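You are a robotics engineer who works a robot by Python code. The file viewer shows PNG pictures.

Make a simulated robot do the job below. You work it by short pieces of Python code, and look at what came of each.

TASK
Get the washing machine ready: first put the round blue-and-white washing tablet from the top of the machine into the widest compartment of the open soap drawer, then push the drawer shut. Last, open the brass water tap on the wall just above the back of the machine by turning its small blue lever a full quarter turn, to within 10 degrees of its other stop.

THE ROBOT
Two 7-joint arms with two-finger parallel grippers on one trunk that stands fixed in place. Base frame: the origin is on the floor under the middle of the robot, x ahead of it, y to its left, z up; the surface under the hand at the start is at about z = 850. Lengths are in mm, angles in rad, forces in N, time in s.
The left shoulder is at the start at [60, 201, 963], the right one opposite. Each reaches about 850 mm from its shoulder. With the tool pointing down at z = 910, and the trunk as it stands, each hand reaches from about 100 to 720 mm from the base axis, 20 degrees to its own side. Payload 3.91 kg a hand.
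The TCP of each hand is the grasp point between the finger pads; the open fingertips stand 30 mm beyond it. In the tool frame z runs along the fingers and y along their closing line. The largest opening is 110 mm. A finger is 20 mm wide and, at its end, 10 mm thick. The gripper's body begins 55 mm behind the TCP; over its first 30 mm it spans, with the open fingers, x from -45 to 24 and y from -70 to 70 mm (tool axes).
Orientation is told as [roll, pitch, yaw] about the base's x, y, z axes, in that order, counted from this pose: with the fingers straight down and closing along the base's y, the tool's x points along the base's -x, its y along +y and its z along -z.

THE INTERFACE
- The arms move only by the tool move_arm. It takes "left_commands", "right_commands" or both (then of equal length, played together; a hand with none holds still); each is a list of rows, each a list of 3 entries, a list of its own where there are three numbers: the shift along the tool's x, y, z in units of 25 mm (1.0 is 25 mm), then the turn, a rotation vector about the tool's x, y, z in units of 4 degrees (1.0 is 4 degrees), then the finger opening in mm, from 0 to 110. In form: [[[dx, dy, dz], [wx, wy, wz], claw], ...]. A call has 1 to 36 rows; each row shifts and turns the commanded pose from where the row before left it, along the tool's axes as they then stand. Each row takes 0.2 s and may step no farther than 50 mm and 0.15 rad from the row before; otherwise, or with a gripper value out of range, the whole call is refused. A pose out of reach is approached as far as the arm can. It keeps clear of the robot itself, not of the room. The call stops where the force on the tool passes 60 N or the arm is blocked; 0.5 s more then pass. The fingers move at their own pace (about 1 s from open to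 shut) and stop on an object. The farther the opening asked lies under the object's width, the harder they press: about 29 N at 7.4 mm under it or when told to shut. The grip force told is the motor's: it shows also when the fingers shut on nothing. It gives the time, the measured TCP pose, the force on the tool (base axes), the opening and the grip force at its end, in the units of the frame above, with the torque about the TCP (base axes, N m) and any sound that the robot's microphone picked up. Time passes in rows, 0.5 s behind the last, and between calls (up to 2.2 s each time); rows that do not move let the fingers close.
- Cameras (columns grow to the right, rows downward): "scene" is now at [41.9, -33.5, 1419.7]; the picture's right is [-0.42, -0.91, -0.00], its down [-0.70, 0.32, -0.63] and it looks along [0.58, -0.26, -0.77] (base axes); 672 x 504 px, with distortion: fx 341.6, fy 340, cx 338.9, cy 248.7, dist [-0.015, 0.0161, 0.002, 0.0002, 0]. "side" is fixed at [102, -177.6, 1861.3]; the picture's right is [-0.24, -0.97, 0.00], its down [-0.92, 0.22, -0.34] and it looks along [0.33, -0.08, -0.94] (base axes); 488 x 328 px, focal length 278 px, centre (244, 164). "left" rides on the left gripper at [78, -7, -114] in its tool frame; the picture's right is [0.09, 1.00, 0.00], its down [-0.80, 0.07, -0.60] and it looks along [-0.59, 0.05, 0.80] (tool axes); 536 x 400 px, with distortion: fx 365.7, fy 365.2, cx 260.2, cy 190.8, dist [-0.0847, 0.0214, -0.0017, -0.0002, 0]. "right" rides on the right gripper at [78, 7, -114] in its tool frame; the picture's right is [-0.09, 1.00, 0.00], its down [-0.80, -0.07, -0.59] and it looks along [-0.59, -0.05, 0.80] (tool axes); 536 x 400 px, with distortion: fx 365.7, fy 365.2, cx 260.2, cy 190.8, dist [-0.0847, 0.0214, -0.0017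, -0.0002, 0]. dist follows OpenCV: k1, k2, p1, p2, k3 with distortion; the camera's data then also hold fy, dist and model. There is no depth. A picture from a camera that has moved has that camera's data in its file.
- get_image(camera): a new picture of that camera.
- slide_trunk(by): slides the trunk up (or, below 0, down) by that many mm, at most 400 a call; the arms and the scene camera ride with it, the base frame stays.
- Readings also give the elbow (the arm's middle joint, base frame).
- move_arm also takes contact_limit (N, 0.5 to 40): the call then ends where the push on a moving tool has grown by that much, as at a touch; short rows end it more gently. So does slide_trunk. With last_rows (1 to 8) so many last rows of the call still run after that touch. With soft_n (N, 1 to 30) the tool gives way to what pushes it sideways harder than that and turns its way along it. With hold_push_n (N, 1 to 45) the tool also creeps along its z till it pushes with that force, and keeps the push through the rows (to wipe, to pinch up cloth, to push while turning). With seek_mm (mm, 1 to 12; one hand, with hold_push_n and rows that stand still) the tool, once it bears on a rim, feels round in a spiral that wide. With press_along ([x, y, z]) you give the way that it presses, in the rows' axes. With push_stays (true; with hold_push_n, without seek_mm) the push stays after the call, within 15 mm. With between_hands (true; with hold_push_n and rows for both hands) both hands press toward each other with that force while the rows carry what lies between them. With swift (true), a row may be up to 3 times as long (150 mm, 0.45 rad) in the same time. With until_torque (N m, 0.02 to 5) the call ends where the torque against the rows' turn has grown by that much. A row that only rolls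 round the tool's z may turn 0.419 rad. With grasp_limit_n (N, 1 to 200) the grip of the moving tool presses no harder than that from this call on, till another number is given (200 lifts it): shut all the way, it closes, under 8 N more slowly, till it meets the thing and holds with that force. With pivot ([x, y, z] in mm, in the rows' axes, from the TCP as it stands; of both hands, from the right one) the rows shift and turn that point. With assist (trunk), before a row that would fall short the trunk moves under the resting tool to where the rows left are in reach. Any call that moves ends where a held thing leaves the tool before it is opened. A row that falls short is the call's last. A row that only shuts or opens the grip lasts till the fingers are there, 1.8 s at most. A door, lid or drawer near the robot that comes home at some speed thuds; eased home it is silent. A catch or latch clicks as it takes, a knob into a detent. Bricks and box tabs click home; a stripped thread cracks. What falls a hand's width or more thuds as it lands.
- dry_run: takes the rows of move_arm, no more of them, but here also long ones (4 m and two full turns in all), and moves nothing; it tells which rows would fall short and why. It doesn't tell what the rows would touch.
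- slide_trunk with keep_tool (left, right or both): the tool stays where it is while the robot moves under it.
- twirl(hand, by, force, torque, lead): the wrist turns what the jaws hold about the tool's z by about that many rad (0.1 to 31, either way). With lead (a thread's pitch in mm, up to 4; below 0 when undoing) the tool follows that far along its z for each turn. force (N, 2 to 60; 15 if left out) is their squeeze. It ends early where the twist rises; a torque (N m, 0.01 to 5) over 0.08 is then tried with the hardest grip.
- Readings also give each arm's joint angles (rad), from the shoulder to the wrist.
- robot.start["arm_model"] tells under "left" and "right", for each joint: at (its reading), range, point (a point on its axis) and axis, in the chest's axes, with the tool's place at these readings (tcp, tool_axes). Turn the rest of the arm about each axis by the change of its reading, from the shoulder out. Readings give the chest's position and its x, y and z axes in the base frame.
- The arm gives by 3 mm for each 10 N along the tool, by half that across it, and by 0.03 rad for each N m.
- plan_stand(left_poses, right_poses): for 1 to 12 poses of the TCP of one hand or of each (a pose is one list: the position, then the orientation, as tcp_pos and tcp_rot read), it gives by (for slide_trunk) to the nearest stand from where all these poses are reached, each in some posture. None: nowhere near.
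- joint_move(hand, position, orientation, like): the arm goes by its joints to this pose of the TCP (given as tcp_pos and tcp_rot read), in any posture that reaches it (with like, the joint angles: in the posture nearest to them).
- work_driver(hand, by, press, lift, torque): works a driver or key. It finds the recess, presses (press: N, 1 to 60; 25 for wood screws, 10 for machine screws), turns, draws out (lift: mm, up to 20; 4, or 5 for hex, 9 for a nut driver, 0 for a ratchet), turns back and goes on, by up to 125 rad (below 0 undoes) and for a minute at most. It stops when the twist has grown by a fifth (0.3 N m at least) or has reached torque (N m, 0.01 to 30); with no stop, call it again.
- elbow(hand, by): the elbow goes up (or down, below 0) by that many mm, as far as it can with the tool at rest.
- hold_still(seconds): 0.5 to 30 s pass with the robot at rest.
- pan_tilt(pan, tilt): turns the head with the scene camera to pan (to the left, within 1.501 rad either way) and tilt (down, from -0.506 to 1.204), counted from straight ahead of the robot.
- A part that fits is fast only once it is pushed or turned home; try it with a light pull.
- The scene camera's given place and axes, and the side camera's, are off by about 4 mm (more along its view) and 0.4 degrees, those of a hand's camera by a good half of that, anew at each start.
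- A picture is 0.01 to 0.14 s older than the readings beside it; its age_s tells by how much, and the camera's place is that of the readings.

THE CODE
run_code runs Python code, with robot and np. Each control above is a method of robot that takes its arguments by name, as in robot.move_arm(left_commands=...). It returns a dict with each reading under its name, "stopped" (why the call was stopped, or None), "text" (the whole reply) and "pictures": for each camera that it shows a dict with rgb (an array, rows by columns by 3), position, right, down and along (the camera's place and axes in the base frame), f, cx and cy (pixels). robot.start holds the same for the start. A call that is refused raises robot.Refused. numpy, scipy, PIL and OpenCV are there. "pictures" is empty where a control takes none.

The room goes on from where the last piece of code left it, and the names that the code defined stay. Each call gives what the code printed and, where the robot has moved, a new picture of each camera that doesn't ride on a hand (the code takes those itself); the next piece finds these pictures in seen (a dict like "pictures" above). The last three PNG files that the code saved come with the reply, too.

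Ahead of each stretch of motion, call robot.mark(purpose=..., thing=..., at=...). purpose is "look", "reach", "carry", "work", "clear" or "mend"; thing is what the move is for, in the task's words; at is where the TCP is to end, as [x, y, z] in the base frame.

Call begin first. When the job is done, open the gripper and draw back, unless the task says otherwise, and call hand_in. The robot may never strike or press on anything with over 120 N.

Request:
begin()

```text
The code runs in /workdir/runs/start0.
time_s: 0.0
left_tcp_pos: [376.5, -32.9, 1177.3]
left_tcp_rot: [0.0, 0.002, 0.001]
left_contact_force: [-0.3, 0.4, -0.6]
left_ft_torque: [-0.03, -0.02, -0.02]
left_grip_width: 110.0
left_finger_force: 0.0
left_joint angles: [-0.976, 0.531, -0.223, 0.974, -0.143, 1.89, 0.74]
left_elbow: [155.7, 169.6, 1282.7]
right_tcp_pos: [339.6, -386.5, 1166.4]
right_tcp_rot: [0.001, 0.0, 0.0]
right_contact_force: [-0.7, 0.6, 0.1]
right_ft_torque: [-0.01, 0.02, 0.02]
right_grip_width: 109.6
right_finger_force: 0.1
right_joint angles: [0.45, -0.04, 0.312, 1.246, -0.349, 1.864, -0.251]
right_elbow: [50.4, -314.2, 1283.8]
trunk travel left (down, up): [-407.0, 183.0]
chest position: [1.2, -1.2, 963.6]
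chest axes: [[1.0, 0.0004, -0.0012], [-0.0004, 1.0, 0.0009], [0.0012, -0.0009, 1.0]]
head pan, tilt: [-0.429, 0.883]
at 0 s; pictures: scene, side
```

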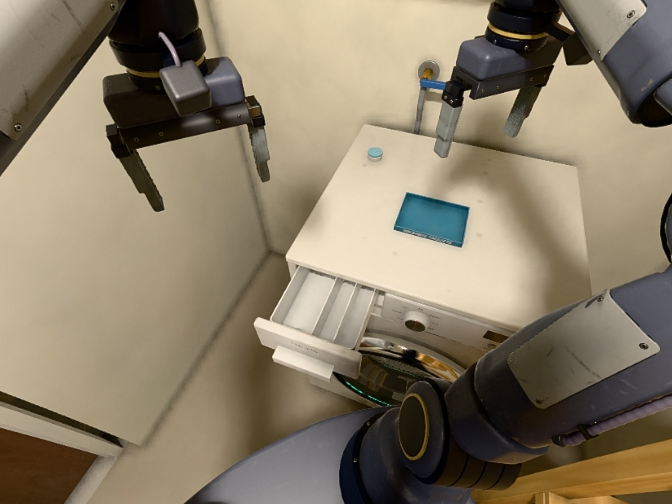

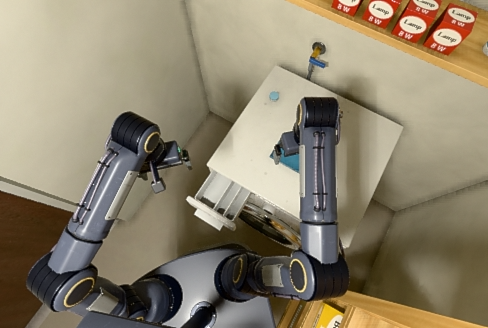

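```python
import cv2, numpy as np
from PIL import Image
print(robot.start.keys())
print(robot.start['arm_model'])
P={}
for c in ['scene','side','left','right']:
    r=robot.get_image(camera=c)
    P[c]=r['pictures'][c]
    print(c,{k:v for k,v in P[c].items() if k!='rgb'})
def save(p,name,box=None,s=2):
    im=Image.fromarray(p['rgb'] if isinstance(p,dict) else p)
    if box: im=im.crop(box)
    im=im.resize((int(im.width*s),int(im.height*s)),Image.BICUBIC)
    im.save(name)
save(P['scene'],'scene.png',(230,40,630,420),3)
save(P['left'],'left.png')
save(P['right'],'right.png')
```

```text
dict_keys(['stopped', 'text', 'time_s', 'left_tcp_pos', 'left_tcp_rot', 'left_contact_force', 'left_ft_torque', 'left_grip_width', 'left_finger_force', 'left_joint angles', 'left_elbow', 'right_tcp_pos', 'right_tcp_rot', 'right_contact_force', 'right_ft_torque', 'right_grip_width', 'right_finger_force', 'right_joint angles', 'right_elbow', 'trunk travel left (down, up)', 'chest position', 'chest axes', 'head pan, tilt', 'pictures', 'arm_model'])
{'left': {'at': [-0.97634, 0.53128, -0.2241, 0.97424, -0.14364, 1.89019, 0.74002], 'range': [[-2.25147, 2.25147], [-1.46608, 2.05949], [-2.56563, 2.56563], [0.03491, 2.6529], [-2.86234, 2.86234], [-2.00713, 2.00713], [-3.00197, 3.00197]], 'point': [[59.0, 147.0, -151.0], [58.8, 202.3, 0.1], [87.5, 192.4, 96.9], [154.4, 169.3, 322.6], [224.3, 105.4, 354.2], [373.0, -30.3, 421.1], [373.1, -30.4, 351.1]], 'axis': [[-0.0011, 0.3438, 0.9391], [0.8287, 0.5259, -0.1916], [-0.2826, 0.0978, -0.9542], [0.7006, 0.7005, -0.1357], [-0.7008, 0.6397, -0.3157], [0.6742, 0.7386, 0.0001], [-0.0014, 0.0011, 1.0]], 'slides': [False, False, False, False, False, False, False], 'tcp': [373.3, -30.5, 216.1], 'tool_axes': [[-1.0, -0.0001, -0.0014], [-0.0001, 1.0, -0.0011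], [0.0014, -0.0011, -1.0]]}, 'right': {'at': [0.45064, -0.04032, 0.31189, 1.24686, -0.34889, 1.86471, -0.25115], 'range': [[-2.25147, 2.25147], [-1.46608, 2.05949], [-2.56563, 2.56563], [0.03491, 2.6529], [-2.86234, 2.86234], [-2.00713, 2.00713], [-3.00197, 3.00197]], 'point': [[59.0, -145.4, -150.8], [58.8, -200.5, 0.5], [55.0, -233.5, 96.3], [46.2, -310.4, 319.9], [138.7, -334.3, 349.0], [335.2, -384.9, 410.8], [335.3, -385.0, 340.8]], 'axis': [[0.0011, 0.342, -0.9397], [0.4352, 0.8459, 0.3084], [-0.0375, -0.3252, 0.9449], [0.1381, 0.9348, 0.3272], [0.9263, -0.2389, 0.2913], [0.2497, 0.9683, 0.0001], [0.0016, -0.0003, -1.0]], 'slides': [False, False, False, False, False, False, False], 'tcp': [335.5, -385.0, 205.8], 'tool_axes': [[-1.0, 0.0012, -0.0016], [0.0012, 1.0, -0.0003], [0.0016, -0.0003, -1.0]]}}
scene {'position': array([  41.9,  -33.5, 1419.7]), 'right': array([-4.156e-01, -9.096e-01, -4.000e-04]), 'down': array([-0.7039,  0.3219, -0.6332]), 'along': array([ 0.576 , -0.2629, -0.774 ]), 'f': 341.6, 'cx': 338.9, 'cy': 248.7, 'fy': 340.0, 'dist': array([-0.015 ,  0.0161,  0.002 ,  0.0002,  0.    ]), 'model': 'radial', 'age_s': 0.031}
side {'position': array([ 102. , -177.6, 1861.3]), 'right': array([-0.2378, -0.9713,  0.    ]), 'down': array([-0.9151,  0.224 , -0.3354]), 'along': array([ 0.3258, -0.0798, -0.9421]), 'f': 278.5, 'cx': 244.0, 'cy': 164.0, 'age_s': 0.072}
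left {'position': array([ 296.8,  -41.4, 1291.9]), 'right': array([-0.0887,  0.9961,  0.0015]), 'down': array([0.802 , 0.0705, 0.5932]), 'along': array([ 0.5908,  0.0539, -0.8051]), 'f': 365.7, 'cx': 260.2, 'cy': 190.8, 'fy': 365.2, 'dist': array([-0.0847,  0.0214, -0.0017, -0.0002,  0.    ]), 'model': 'radial', 'age_s': 0.022}
right {'position': array([ 262.4, -380.8, 1281.6]), 'right': array([0.0882, 0.9961, 0.0024]), 'down': array([ 0.8013, -0.0724,  0.5939]), 'along': array([ 0.5918, -0.0505, -0.8046]), 'f': 365.7, 'cx': 260.2, 'cy': 190.8, 'fy': 365.2, 'dist': array([-0.0847,  0.0214, -0.0017, -0.0002,  0.    ]), 'model': 'radial', 'age_s': 0.048}
at 0 s; pictures: scene.png, left.png, right.png
```

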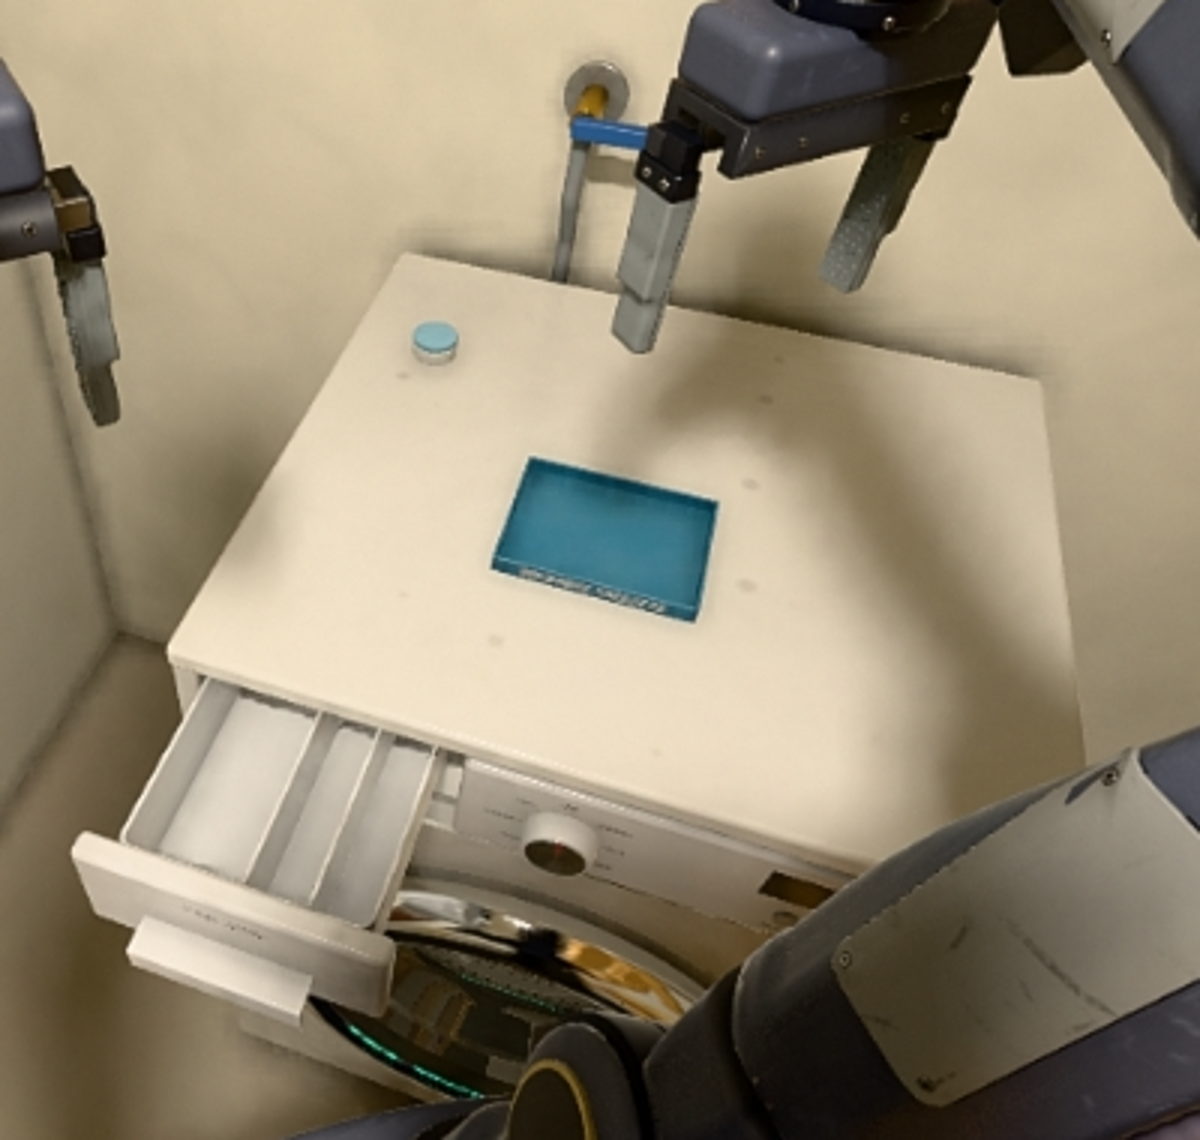

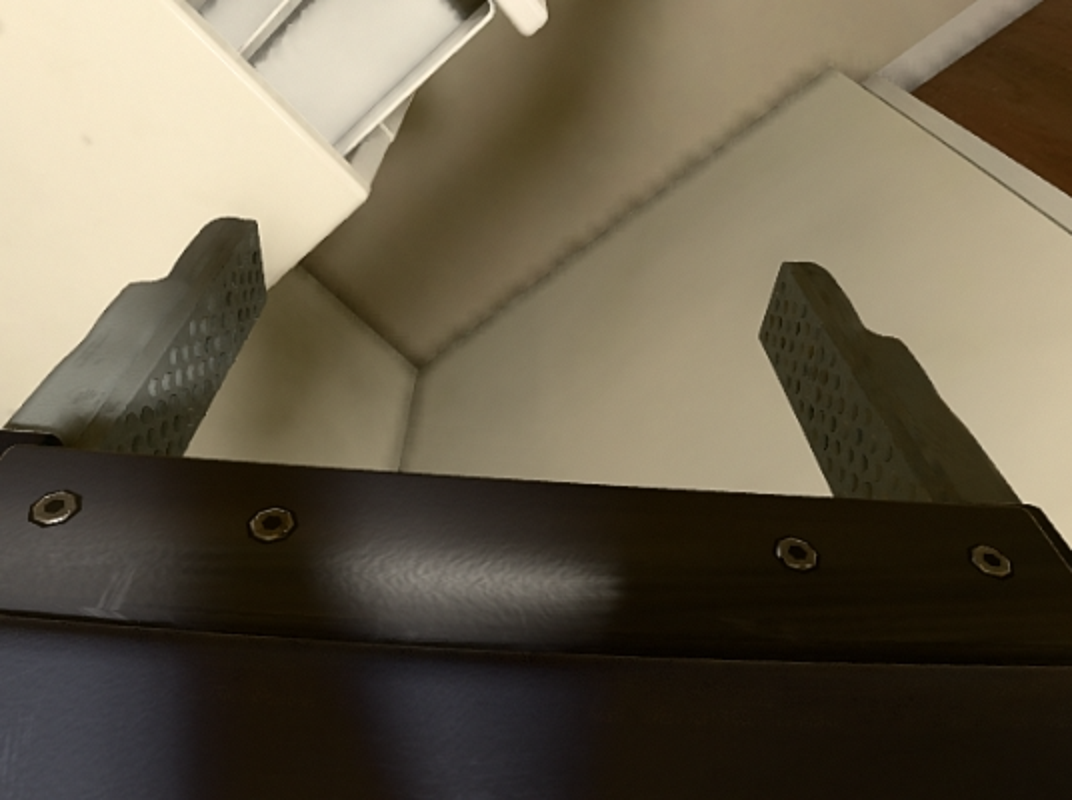

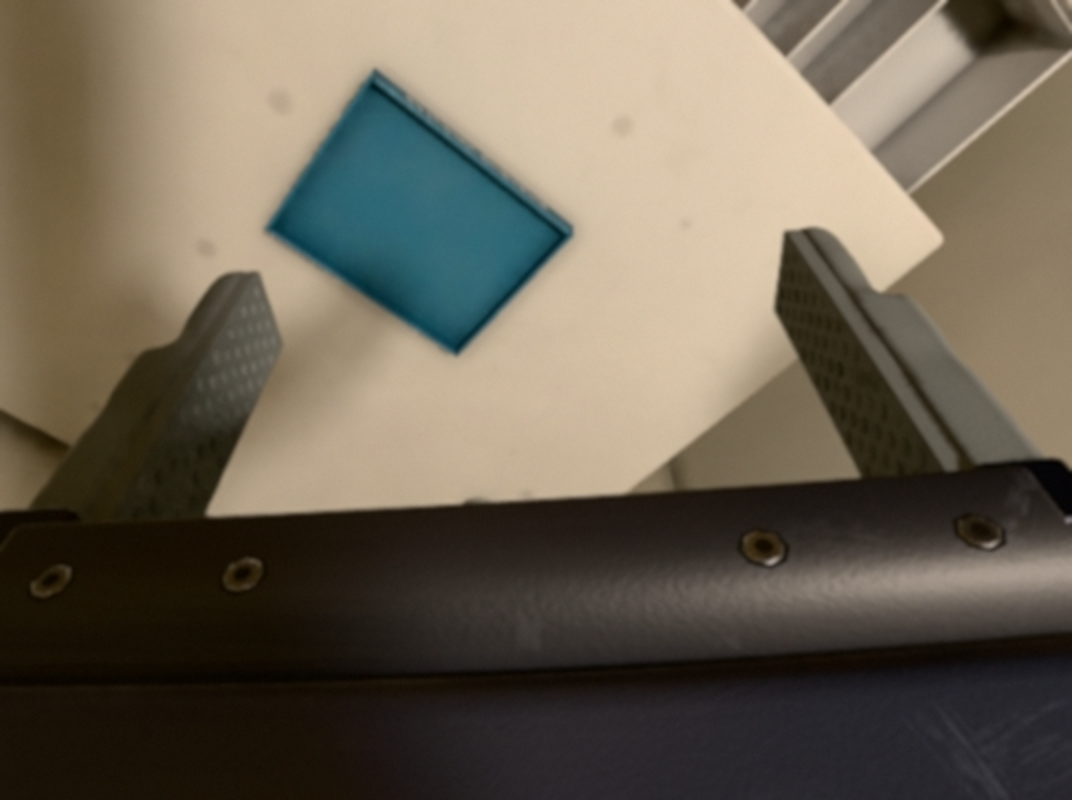

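```python
def ray(p,uv):
    K=np.array([[p['f'],0,p['cx']],[0,p.get('fy',p['f']),p['cy']],[0,0,1]])
    d=np.array(p.get('dist',np.zeros(5)),float)
    x=cv2.undistortPointsIter(np.array([[uv]],float),K,d,None,None,(3,100,1e-10))[0,0] if hasattr(cv2,'undistortPointsIter') else cv2.undistortPoints(np.array([[uv]],float),K,d)[0,0]
    v=x[0]*np.array(p['right'])+x[1]*np.array(p['down'])+np.array(p['along'])
    return np.array(p['position'],float),v/np.linalg.norm(v)
def onz(p,uv,z):
    o,v=ray(p,uv); return o+v*(z-o[2])/v[2]
def tri(*obs):
    A=np.zeros((3,3));b=np.zeros(3);R=[]
    for p,uv in obs:
        o,v=ray(p,uv);M=np.eye(3)-np.outer(v,v);A+=M;b+=M@o;R.append((o,M))
    X=np.linalg.solve(A,b)
    return X.round(1),[round(np.linalg.norm(M@(X-o)),1) for o,M in R]
def proj(p,X):
    K=np.array([[p['f'],0,p['cx']],[0,p.get('fy',p['f']),p['cy']],[0,0,1]])
    d=np.array(p.get('dist',np.zeros(5)),float)
    R=np.array([p['right'],p['down'],p['along']])
    Xc=(np.atleast_2d(X)-np.array(p['position']))@R.T
    return cv2.projectPoints(Xc.reshape(-1,1,3),np.zeros(3),np.zeros(3),K,d)[0][:,0]
def zoom(p,name,box,s=8,grid=10,marks=None):
    im=Image.fromarray(p['rgb']).crop(box)
    im=np.array(im.resize((im.width*s,im.height*s),Image.BICUBIC)).copy()
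    if grid:
        for x in range(-(-box[0]//grid)*grid,box[2],grid):
            X=int((x-box[0]+.5)*s); cv2.line(im,(X,0),(X,8),(255,0,0),1); cv2.putText(im,str(x),(X-12,20),0,.4,(255,0,0),1)
        for y in range(-(-box[1]//grid)*grid,box[3],grid):
            Y=int((y-box[1]+.5)*s); cv2.line(im,(0,Y),(8,Y),(255,0,0),1); cv2.putText(im,str(y),(10,Y+4),0,.4,(255,0,0),1)
        for x in range(-(-box[0]//grid)*grid,box[2],grid):
            for y in range(-(-box[1]//grid)*grid,box[3],grid):
                cv2.circle(im,(int((x-box[0]+.5)*s),int((y-box[1]+.5)*s)),1,(255,0,0),-1)
    if marks is not None:
        for u,v in marks:
            cv2.circle(im,(int((u-box[0]+.5)*s),int((v-box[1]+.5)*s)),3,(0,255,0),1)
    Image.fromarray(im).save(name)
zoom(P['scene'],'a.png',(350,50,470,170),8)
zoom(P['side'],'b.png',(255,30,345,120),10)
zoom(P['side'],'c.png',(175,140,295,250),8)
```

```text
at 0 s; pictures: a.png, b.png, c.png
```

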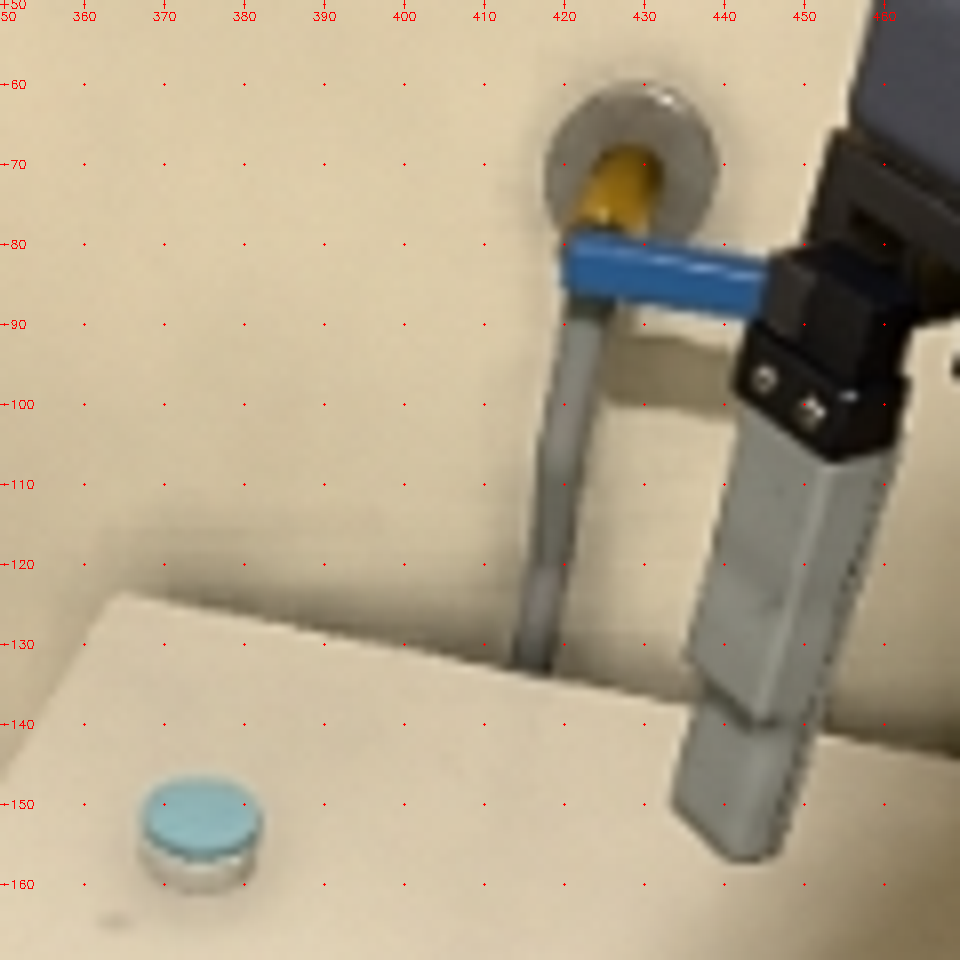

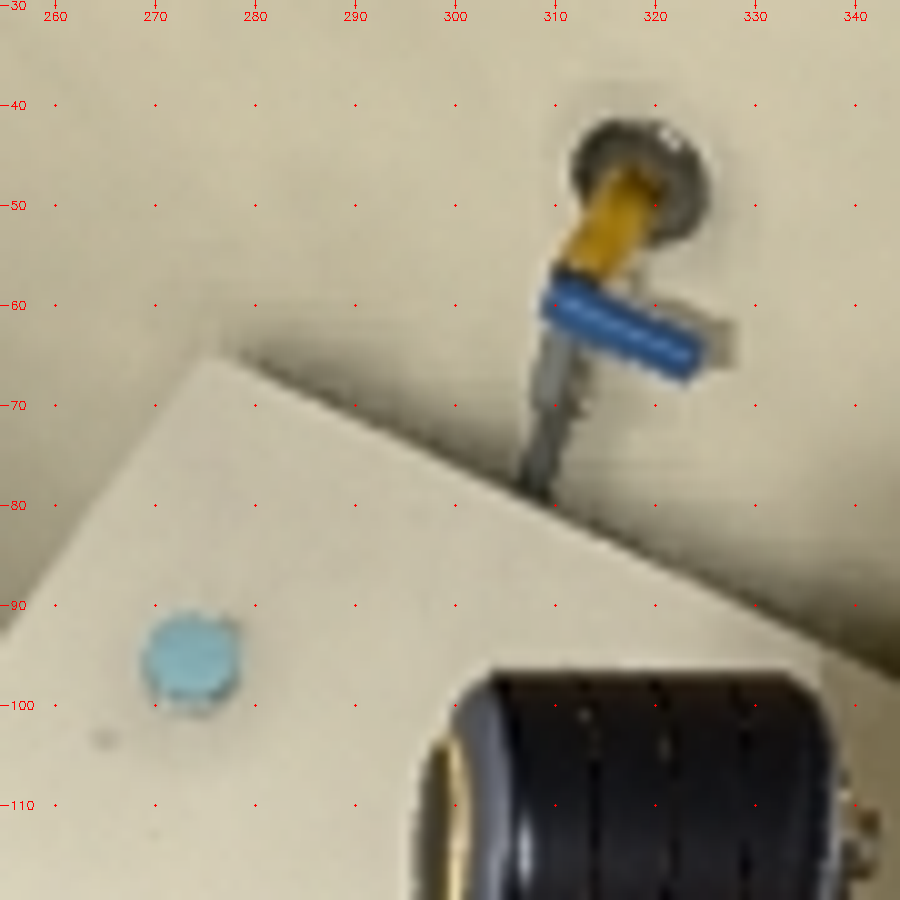

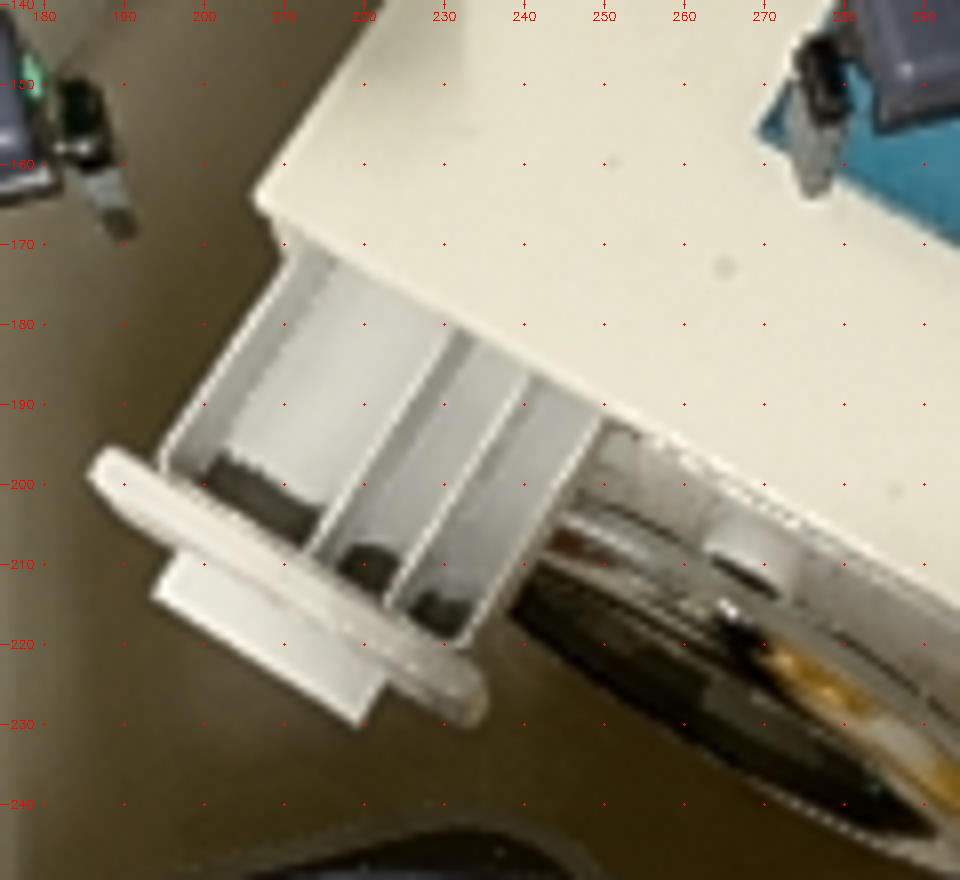

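```python
S,D,L,Rr=P['scene'],P['side'],P['left'],P['right']
print('tablet',tri((S,(374.7,151.5)),(D,(273.7,95.2))))
print('back left',tri((S,(364.2,123.7)),(D,(275.5,64.3))))
print('front left',tri((S,(285.7,256)),(D,(206,164)),(L,(184,96)),(Rr,(471.5,120))))
print('back right',tri((S,(576.5,166.5)),(D,(403,126))))
print('rose',tri((S,(428.5,70.7)),(D,(318.3,47.8))))
print('lever left',tri((S,(420,82.5)),(D,(309.2,59))))
for uv in [(364.2,123.7),(285.7,256),(576.5,166.5),(522,328)]: print(onz(S,uv,850))
for uv in [(275.5,64.3),(206,164),(403,126),(294,215)]: print(onz(D,uv,850))
zoom(P['scene'],'a.png',(245,245,405,395),7)
zoom(P['left'],'b.png',(80,0,290,130),5)
zoom(P['right'],'c.png',(350,0,536,140),5)
```

```text
tablet (array([ 706. , -446.6,  880.8]), [np.float64(4.6), np.float64(4.6)])
back left (array([ 867.4, -501. ,  862.4]), [np.float64(6.0), np.float64(6.0)])
front left (array([ 485.7, -119.9,  853.6]), [np.float64(6.6), np.float64(1.4), np.float64(6.1), np.float64(2.9)])
back right (array([ 456.8, -923. ,  855.5]), [np.float64(1.6), np.float64(1.6)])
rose (array([ 766.7, -619.7, 1036.9]), [np.float64(3.4), np.float64(3.4)])
lever left (array([ 732.6, -574.2, 1029.4]), [np.float64(4.2), np.float64(4.2)])
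[ 890.66845134 -507.2352793   850.        ]
[ 494.5204833  -116.18061268  850.        ]
[ 462.31514807 -931.02342985  850.        ]
[ 158.56108209 -451.54735609  850.        ]
[ 872.74860785 -509.58123238  850.        ]
[ 486.56094481 -120.99761745  850.        ]
[ 457.28591083 -927.77312607  850.        ]
[ 218.42604356 -392.41349001  850.        ]
at 0 s; pictures: a.png, b.png, c.png
```

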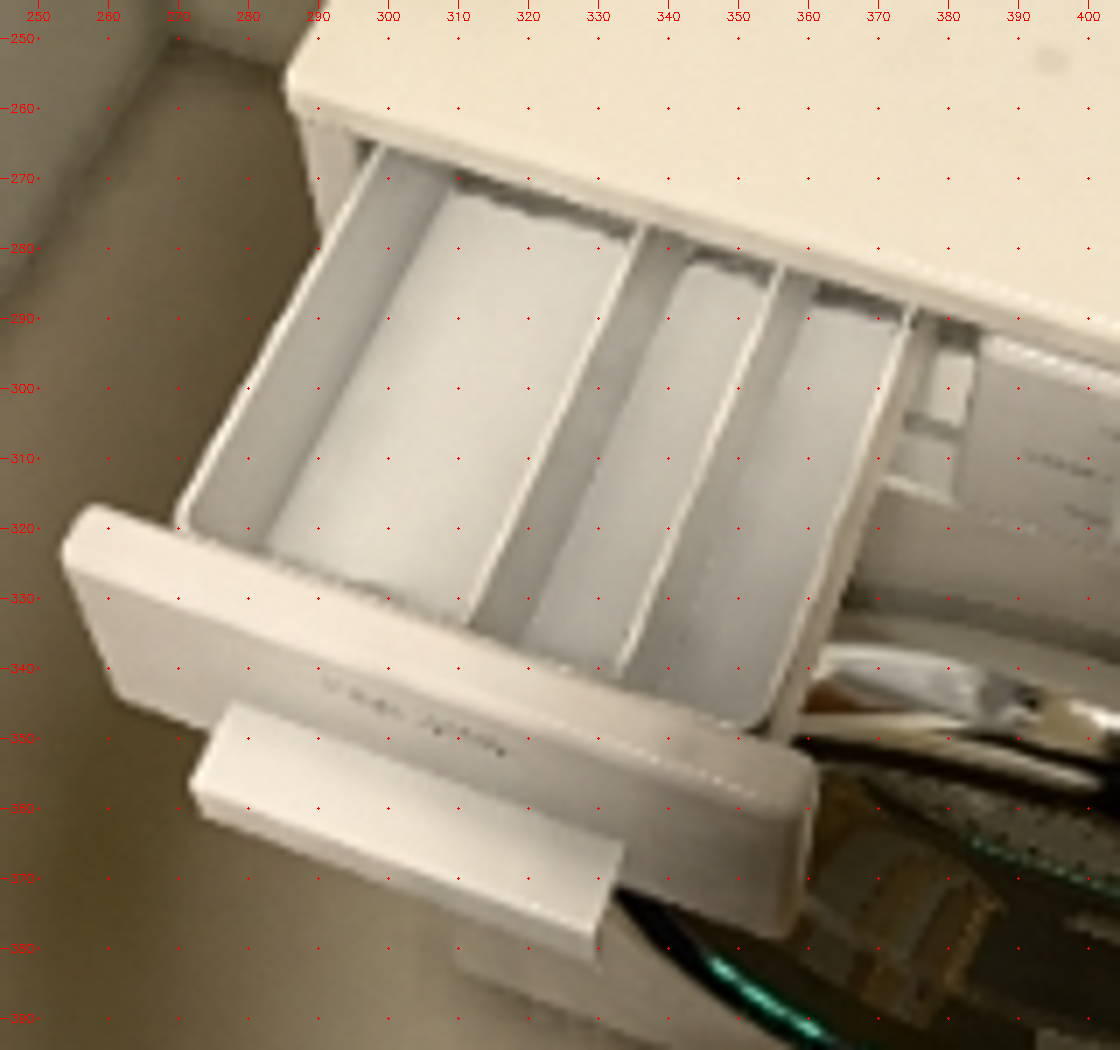

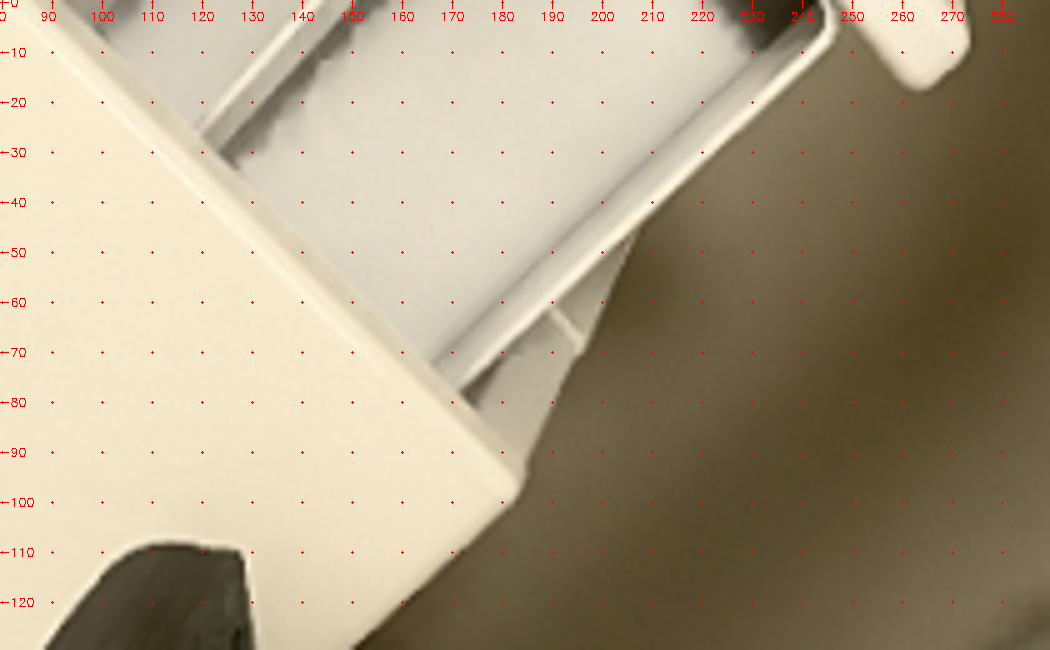

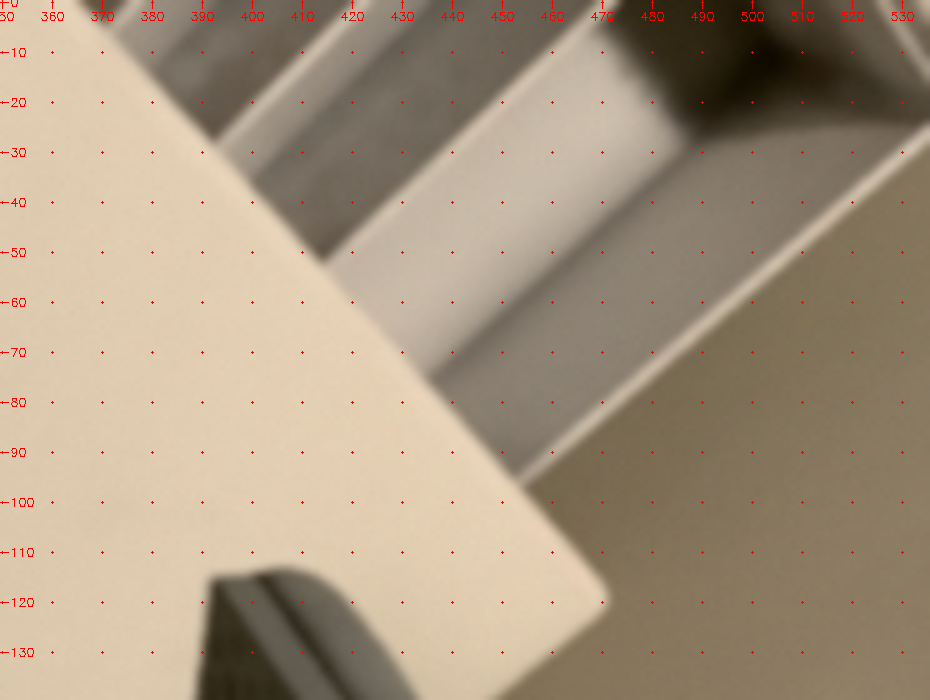

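```python
from scipy.spatial.transform import Rotation as Rot
from scipy.optimize import least_squares
zoom(P['scene'],'a.png',(350,150,510,270),7)
zoom(P['right'],'b.png',(80,20,360,200),4)
yaw=np.radians(-45)
def MF(yaw): return np.array([[np.cos(yaw),np.sin(yaw),0],[-np.sin(yaw),np.cos(yaw),0],[0,0,1]])
M=MF(yaw)
for nm,p,pts in [('S left edge',S,[(364.2,123.7),(286,254)]),('D left',D,[(275.5,64.3),(206,164)]),('L front',L,[(86,0),(182,93)]),('R front',Rr,[(364.5,0),(470,116)]),('R left',Rr,[(470,122),(313,246)])]:
    a,b=[onz(p,q,851) for q in pts]
    print(nm,(M@a).round(1),(M@b).round(1),np.degrees(np.arctan2(*(a-b)[[1,0]])))
def mt(*o):
    X,e=tri(*o); return (M@X).round(1),e
print('front panel top left inner',mt((S,(258,316.5)),(D,(188.5,195.3)),(L,(263,18))))
print('front panel top left outer',mt((S,(253.3,323)),(D,(185.3,198.5)),(L,(274,9))))
print('tray front left',mt((S,(270,319)),(D,(194.7,197.5)),(L,(246,5))))
print('handle left',mt((S,(271.7,356.5)),(D,(193.3,213.7))))
print('handle right',mt((S,(329.3,378)),(D,(219.3,230))))
for z in [810,820,830]:
    print(z)
    for nm,ob in [('leftwall',[(S,(298.5,265.5)),(S,(270.5,317)),(D,(211,171)),(D,(195,196)),(L,(171,77)),(L,(244,7)),(Rr,(454,96)),(Rr,(535,26))]),('div1',[(S,(336,277)),(S,(310.5,333)),(D,(231,180.5)),(D,(213,208.5)),(L,(119,25.5)),(L,(143.5,0)),(Rr,(415.5,52.5)),(Rr,(471,0))])]:
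        print(nm,[(M@onz(p,q,z))[:2].round(0).tolist() for p,q in ob])
for z in [760,770,780]:
    print(z,'floor left',[(M@onz(p,q,z))[:2].round(0).tolist() for p,q in [(S,(308.5,272)),(S,(283,322)),(L,(165,72)),(L,(230,10)),(Rr,(436,75)),(Rr,(488,29))]])
```

```text
S left edge [986.8 270.7 851. ] [436.3 268.9 851. ] -44.81300158489202
D left [976.7 256.5 851. ] [429.4 258.2 851. ] -45.17718454030944
L front [426.5 104.  851. ] [424.3 249.5 851. ] -134.14581627788738
R front [429.7  43.3 851. ] [429.1 253.9 851. ] -134.83279600001234
R left [433.8 261.6 851. ] [729.1 261.3 851. ] 134.95004898729476
front panel top left inner (array([290.9, 250.6, 842. ]), [np.float64(6.0), np.float64(4.5), np.float64(2.2)])
front panel top left outer (array([274.6, 251.1, 846.4]), [np.float64(5.5), np.float64(3.7), np.float64(2.8)])
tray front left (array([296.8, 228.3, 836.6]), [np.float64(7.0), np.float64(4.9), np.float64(2.4)])
handle left (array([249.1, 213.5, 775.3]), [np.float64(4.3), np.float64(4.3)])
handle right (array([251. ,  94.5, 767.9]), [np.float64(4.6), np.float64(4.6)])
810
leftwall [[444.0, 247.0], [309.0, 246.0], [425.0, 237.0], [308.0, 234.0], [436.0, 231.0], [304.0, 229.0], [425.0, 242.0], [302.0, 241.0]]
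div1 [[444.0, 159.0], [305.0, 158.0], [433.0, 149.0], [304.0, 148.0], [437.0, 143.0], [391.0, 144.0], [425.0, 152.0], [342.0, 152.0]]
820
leftwall [[438.0, 243.0], [305.0, 242.0], [422.0, 235.0], [307.0, 231.0], [432.0, 230.0], [303.0, 228.0], [426.0, 235.0], [306.0, 234.0]]
div1 [[438.0, 156.0], [301.0, 156.0], [430.0, 147.0], [303.0, 146.0], [433.0, 143.0], [388.0, 144.0], [426.0, 147.0], [344.0, 147.0]]
830
leftwall [[431.0, 239.0], [300.0, 238.0], [420.0, 232.0], [306.0, 229.0], [428.0, 229.0], [301.0, 227.0], [427.0, 228.0], [309.0, 227.0]]
div1 [[431.0, 154.0], [297.0, 153.0], [428.0, 145.0], [302.0, 144.0], [429.0, 144.0], [384.0, 145.0], [426.0, 142.0], [346.0, 142.0]]
760 floor left [[467.0, 237.0], [328.0, 235.0], [458.0, 225.0], [327.0, 224.0], [422.0, 227.0], [334.0, 228.0]]
770 floor left [[461.0, 234.0], [324.0, 232.0], [454.0, 224.0], [326.0, 224.0], [422.0, 221.0], [336.0, 222.0]]
780 floor left [[454.0, 230.0], [320.0, 228.0], [450.0, 223.0], [324.0, 223.0], [423.0, 215.0], [339.0, 216.0]]
at 0 s; pictures: a.png, b.png
```

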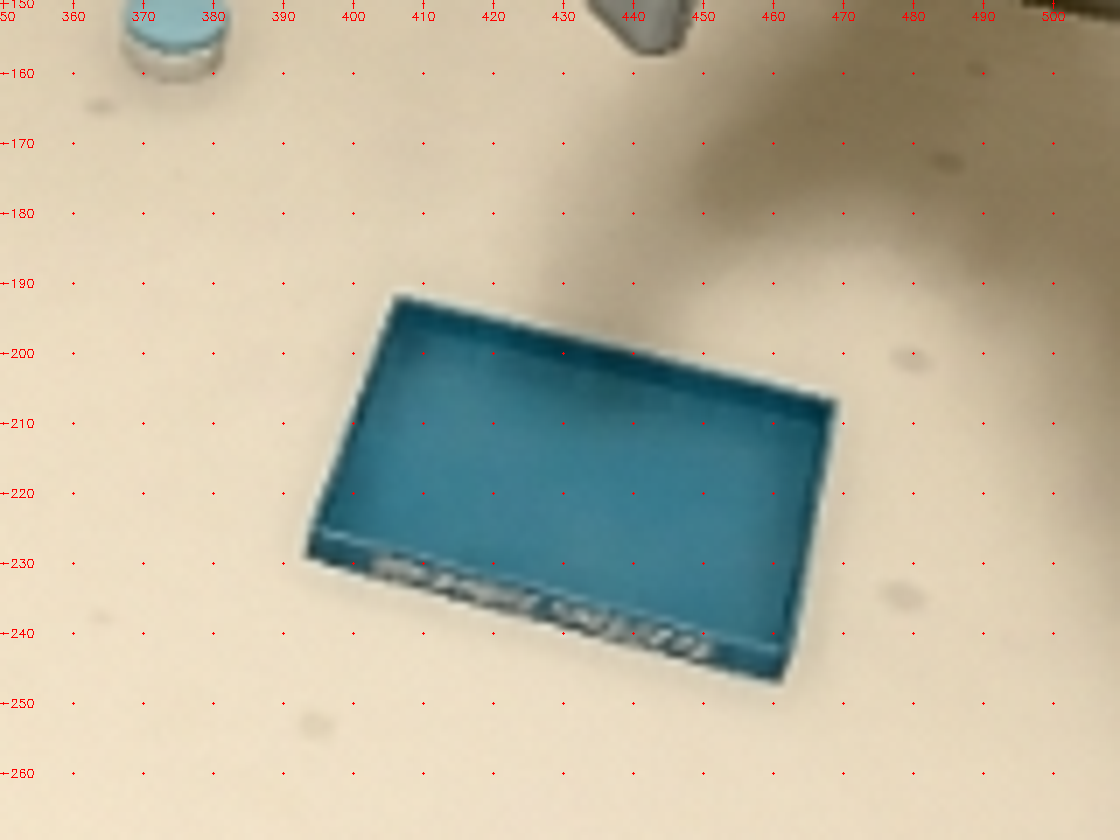

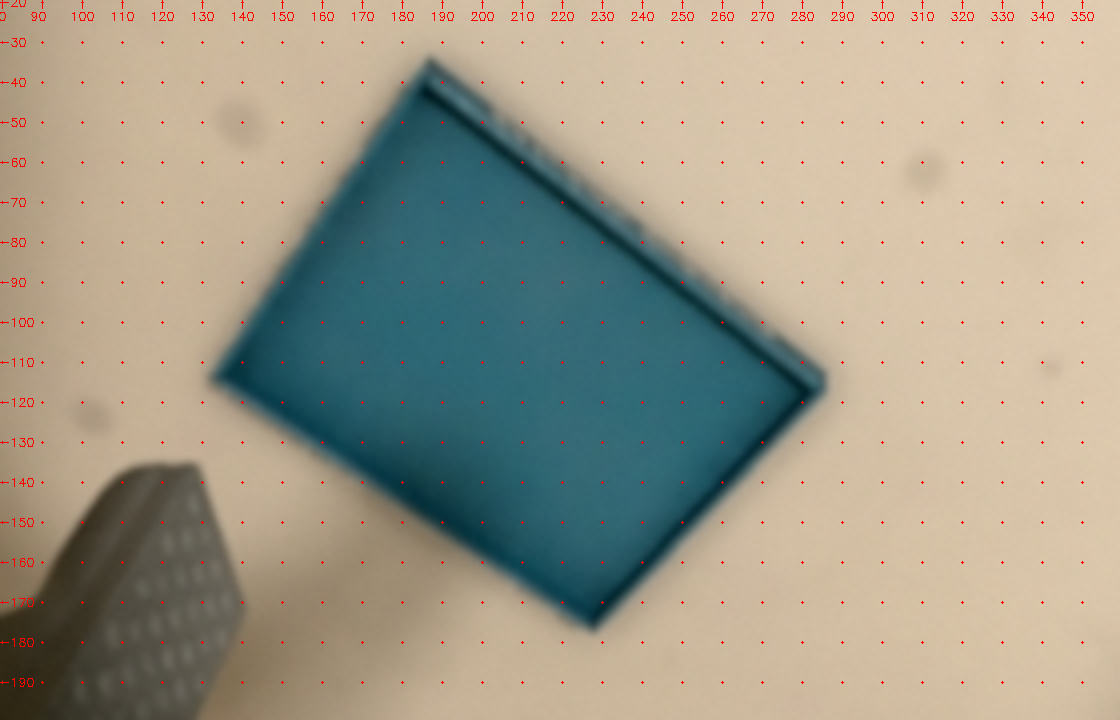

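```python
OBS={
'tablet':[(S,(374.7,151.5)),(D,(273.7,95.2))],
'bl':[(S,(364.2,123.7)),(D,(275.5,64.3))],
'fl':[(S,(285.7,256)),(D,(206,164)),(L,(183.5,97)),(Rr,(471.5,119.5))],
'br':[(S,(576.5,166.5)),(D,(403,126))],
'rose':[(S,(428.5,70.7)),(D,(318.3,47.8))],
'leverL':[(S,(420,82.5)),(D,(309.2,59))],
'sp1':[(S,(394.7,253)),(D,(265,172.8)),(Rr,(310.5,62))],
'sp2':[(S,(363.8,237.7)),(D,(251.2,159.7)),(Rr,(342,111.3)),(L,(43.3,70))],
'sp3':[(S,(363.8,164.7)),(D,(265,103.3))],
'sp4':[(S,(478.3,234.6)),(Rr,(139.5,50.3))],
'sp5':[(S,(479.6,200.9)),(Rr,(102.3,123.3))],
't1':[(S,(393.2,229)),(Rr,(286,113)),(D,(269,156.5))],
't2':[(S,(461.3,247.2)),(Rr,(187,34))],
't3':[(S,(406.2,191.7)),(Rr,(228,177.3))],
't4':[(S,(469,206.8)),(Rr,(131.5,114))],
'trayfl':[(S,(270,319)),(D,(194.7,197.5)),(L,(246,5))],
}
CAM={id(S):'scene',id(D):'side',id(L):'left',id(Rr):'right'}
def adj(p,d):
    R=np.array([p['right'],p['down'],p['along']]).T
    q=dict(p); q['position']=np.array(p['position'])+R@d[:3]
    R2=R@Rot.from_rotvec(np.radians(d[3:])).as_matrix()
    q['right'],q['down'],q['along']=R2.T
    return q
names=['scene','side','left','right']
TOP=['bl','fl','br','sp1','sp2','sp3','sp4','sp5','t1','t2']
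def bundle():
    keys=list(OBS)
    x0=np.r_[np.zeros(24),850,np.concatenate([tri(*OBS[k])[0] for k in keys])]
    def res(x):
        r=[]
        dd={n:x[6*i:6*i+6] for i,n in enumerate(names)}
        for n in names:
            s=1 if n in('scene','side') else .55
            r+=list(dd[n]/np.array([3,3,4,.3,.3,.3])/s)
        for i,k in enumerate(keys):
            X=x[25+3*i:28+3*i]
            for p,uv in OBS[k]:
                r+=list((proj(adj(p,dd[CAM[id(p)]]),X)[0]-uv)/.6)
            if k in TOP: r.append((X[2]-x[24])/1.)
        return np.array(r)
    s=least_squares(res,x0)
    x=s.x
    print('cost',s.cost,'top',x[24])
    dd={n:x[6*i:6*i+6] for i,n in enumerate(names)}
    for n in names: print(n,dd[n].round(2))
    pts={k:x[25+3*i:28+3*i] for i,k in enumerate(keys)}
    for k in keys: print(k,pts[k].round(1),(M@pts[k]).round(1))
    return dd,pts
DD,PT=bundle()
S2,D2=adj(S,DD['scene']),adj(D,DD['side'])
print('tab dia',np.linalg.norm(onz(S2,(367.3,151.5),PT['tablet'][2])-onz(S2,(382.2,151.7),PT['tablet'][2])))
for nm,a,b in [('hl',(271.7,356.5),(193.3,213.7)),('hr',(329.3,378),(219.3,230)),('panel tl',(253.3,323),(185.3,198.5)),('panel tli',(258,316.5),(188.5,195.3))]:
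    print(nm,mt((S2,a),(D2,b)))
```

```text
cost 7.9821160692081765 top 855.0174478840997
scene [ 3.52  1.32  4.08 -0.19  0.35  0.01]
side [-0.32  0.35 -1.9  -0.04 -0.    0.16]
left [ 0.21  1.45  0.71 -0.13  0.02  0.04]
right [ 0.46 -0.75 -0.95  0.07  0.1  -0.12]
tablet [ 705.5 -451.7  874.4] [818.3 179.5 874.4]
bl [ 868.2 -507.   855. ] [972.4 255.5 855. ]
fl [ 483.4 -121.2  854.6] [427.6 256.1 854.6]
br [ 450.5 -924.5  855. ] [ 972.3 -335.1  855. ]
rose [ 767.2 -626.7 1030.2] [ 985.6   99.4 1030.2]
leverL [ 733.  -580.5 1022.9] [ 928.8  107.9 1022.9]
sp1 [ 394.6 -331.8  855.1] [513.7  44.4 855.1]
sp2 [ 459.8 -292.9  855.2] [532.2 118.  855.2]
sp3 [ 688.7 -411.5  855.1] [777.9 196.  855.1]
sp4 [ 363.2 -526.6  855. ] [ 629.2 -115.5  855. ]
sp5 [ 448.7 -600.3  855. ] [ 741.8 -107.2  855. ]
t1 [ 456.  -363.5  855.2] [579.4  65.4 855.2]
t2 [ 350.7 -468.9  855.1] [579.5 -83.6 855.1]
t3 [ 538.3 -447.1  868. ] [696.8  64.5 868. ]
t4 [ 435.2 -553.7  865.8] [699.3 -83.8 865.8]
trayfl [374.6 -49.7 823.2] [300.  229.7 823.2]
tab dia 39.7598030837871
hl (array([249.2, 209.6, 774.3]), [np.float64(0.5), np.float64(0.5)])
hr (array([248.9,  89.7, 776.5]), [np.float64(0.5), np.float64(0.5)])
panel tl (array([278.2, 254.3, 829.7]), [np.float64(0.7), np.float64(0.7)])
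panel tli (array([294.4, 252.6, 827.7]), [np.float64(0.2), np.float64(0.2)])
at 0 s; pictures: none, as the robot has not moved
```

```python
from scipy.spatial.transform import Slerp, RotationSpline
from scipy.interpolate import CubicSpline, PchipInterpolator
R0=np.diag([-1.,1,-1])
def Rm(rpy): return Rot.from_euler('xyz',rpy).as_matrix()@R0
def rpy(R): return Rot.from_matrix(R@R0).as_euler('xyz')
def Rt(tilt,yaw,roll=0): return Rm([0,-np.radians(tilt),np.radians(yaw)])@Rot.from_euler('z',roll,degrees=True).as_matrix()
def B(u,v,z): return M.T@np.array([u,v,z],float)
last=robot.start
def pose(h,r=None):
    r=r or last
    return np.array(r[h+'_tcp_pos'],float),Rm(r[h+'_tcp_rot'])
def torows(p0,Ra,seq):
    rows=[]
    for p,R,g in seq:
        rows.append([(Ra.T@(p-p0)/25).tolist(),(np.degrees(Rot.from_matrix(Ra.T@R).as_rotvec())/4).tolist(),float(g)])
        p0,Ra=p,R
    return rows
def path(p0,Ra,g0,wps,step=40,rstep=.12,n=None,ease=True):
    Ps=np.array([p0]+[w[0] for w in wps]);Rs=Rot.from_matrix([Ra]+[w[1] for w in wps]);G=[g0]+[w[2] for w in wps]
    d=np.maximum(np.linalg.norm(np.diff(Ps,axis=0),axis=1)/step,(Rs[:-1].inv()*Rs[1:]).magnitude()/rstep)+1e-6
    t=np.r_[0,np.cumsum(d)]
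    f=PchipInterpolator(t,Ps@M.T);sl=Slerp(t,Rs)
    n=n or int(np.ceil(t[-1]*1.05))+(2 if ease else 0)
    w=np.ones(n)
    if ease and n>=4: w[0]=.45;w[1]=.85;w[-1]=.3;w[-2]=.7
    s=np.minimum(np.cumsum(w)/w.sum()*t[-1],t[-1])
    return [(M.T@f(x),sl(x).as_matrix(),np.interp(x,t,G)) for x in s]
def plan(h,wps,g0,**k):
    p0,Ra=pose(h); seq=path(p0,Ra,g0,wps,**k); return torows(p0,Ra,seq),seq
T=np.array([707,-453,853.])
for tilt in [15,20,25,30,35]:
    R=Rt(tilt,-21); tcp=T+[0,0,7]-R[:,2]*27
    rows,seq=plan('right',[(tcp-R[:,2]*80,R,70),(tcp,R,70)],110)
    print(tilt,len(rows),robot.dry_run(right_commands=rows)['text'])
```

```text
15 15 every row is in reach
20 15 every row is in reach
25 15 every row is in reach
30 15 every row is in reach
35 15 every row is in reach
at 0 s; pictures: scene, side
```

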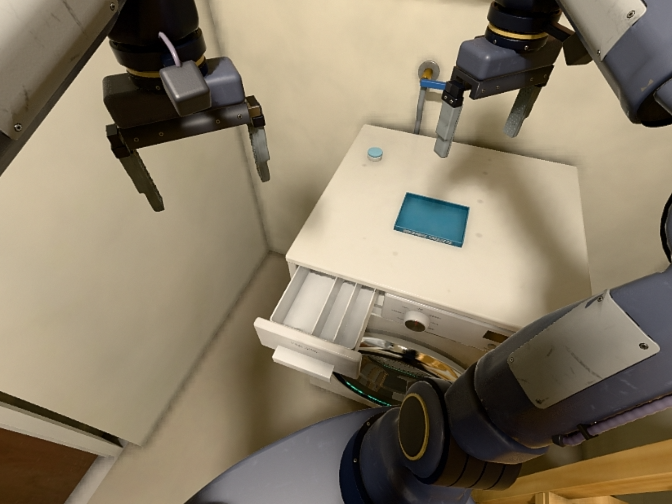

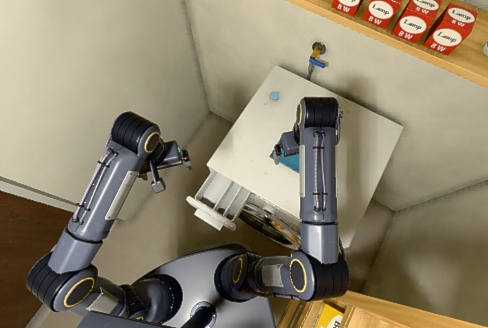

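```python
Rg=Rt(20,-21); tcp=T+[0,0,7]-Rg[:,2]*27
print(tcp,Rg[:,2])
for yw,tl in [(20,15),(30,15),(45,15),(30,20)]:
    Rd=Rt(tl,yw); td=B(362,190,778)-Rd[:,2]*27
    Rp=Rt(20,-10)
    seq=[(tcp-Rg[:,2]*80,Rg,70),(tcp,Rg,40),(tcp+[-20,10,60],Rg,40),(td+[0,0,130],Rd,40),(td,Rd,40),(td+[0,0,100],Rd,50)]
    print(yw,tl,robot.dry_run(right_commands=torows(*pose('right'),seq))['text'])
```

```text
[ 698.3788106  -449.69063545  885.37170076] [ 0.31930331 -0.12256906 -0.93969262]
20 15 every row is in reach
30 15 every row is in reach
45 15 every row is in reach
30 20 every row is in reach
at 0 s; pictures: scene, side
```

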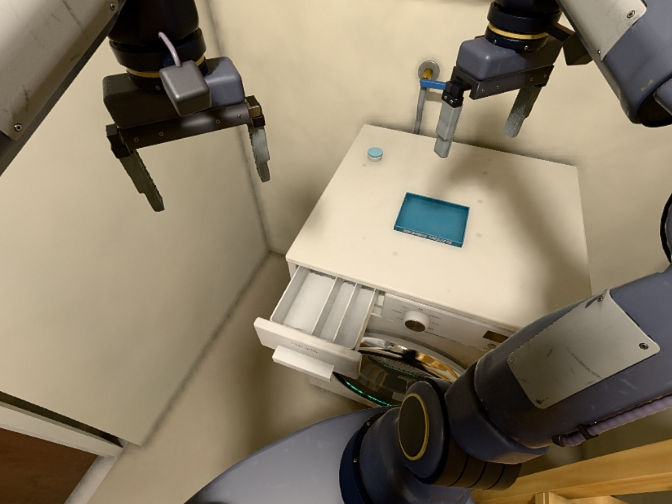

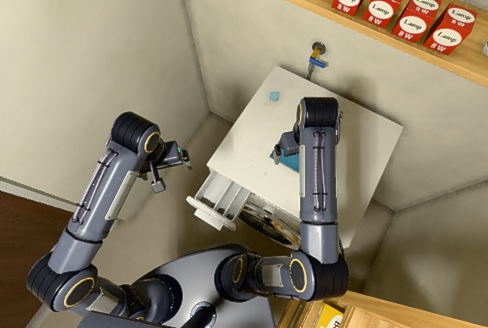

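```python
def show(r,h='right'):
    print('t',r['time_s'],'stopped',r['stopped'])
    p=np.array(r[h+'_tcp_pos']);print('pos',p,'uvz',(M@p).round(1),'rot',r[h+'_tcp_rot'])
    print('F',r[h+'_contact_force'],'Fuv',(M@np.array(r[h+'_contact_force'])).round(1),'T',r[h+'_ft_torque'],'w',r[h+'_grip_width'],'ff',r[h+'_finger_force'])
    print('q',r[h+'_joint angles'],'elbow',r[h+'_elbow'],'chest',r['chest position'])
    for l in r['text'].split('\n'):
        if not l.startswith(('left_','right_','chest','trunk','head','time_s')): print('>>',l)
def go(h,wps,g0,mv={},**k):
    global last
    rows,seq=plan(h,wps,g0,**k)
    last=robot.move_arm(**{h+'_commands':rows},**mv); show(last,h); print('rows',len(rows),'err',(pose(h)[0]-wps[-1][0]).round(1))
    return last
def pic(c): return robot.get_image(camera=c)['pictures'][c]
pre=tcp-Rg[:,2]*65
robot.mark(purpose='reach',thing='washing tablet',at=tcp.tolist())
go('right',[(tcp-Rg[:,2]*135+[-35,8,0],Rg,75),(pre,Rg,68)],110)
R1=pic('right');S1=pic('scene');save(R1,'a.png')
zoom(S1,'b.png',(350,50,470,170),8)
```

```text
t 3.6 stopped None
pos [ 675.7 -441.4  947.3] uvz [789.9 165.7 947.3] rot [-0.001, -0.348, -0.368]
F [0.0, 0.7, 0.0] Fuv [-0.5  0.5  0. ] T [0.0, 0.02, 0.0] w 67.7 ff 0.0
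q [0.323, 0.853, 0.211, 0.668, -0.562, 1.215, 0.176] elbow [301.6, -352.2, 1145.5] chest [2.5, -0.8, 961.9]
>> right joints allow a turn about the tool's z of: [2.967, -3.316]
rows 13 err [-1.9  0.3  0.8]
at 4 s; pictures: scene, side, a.png, b.png
```

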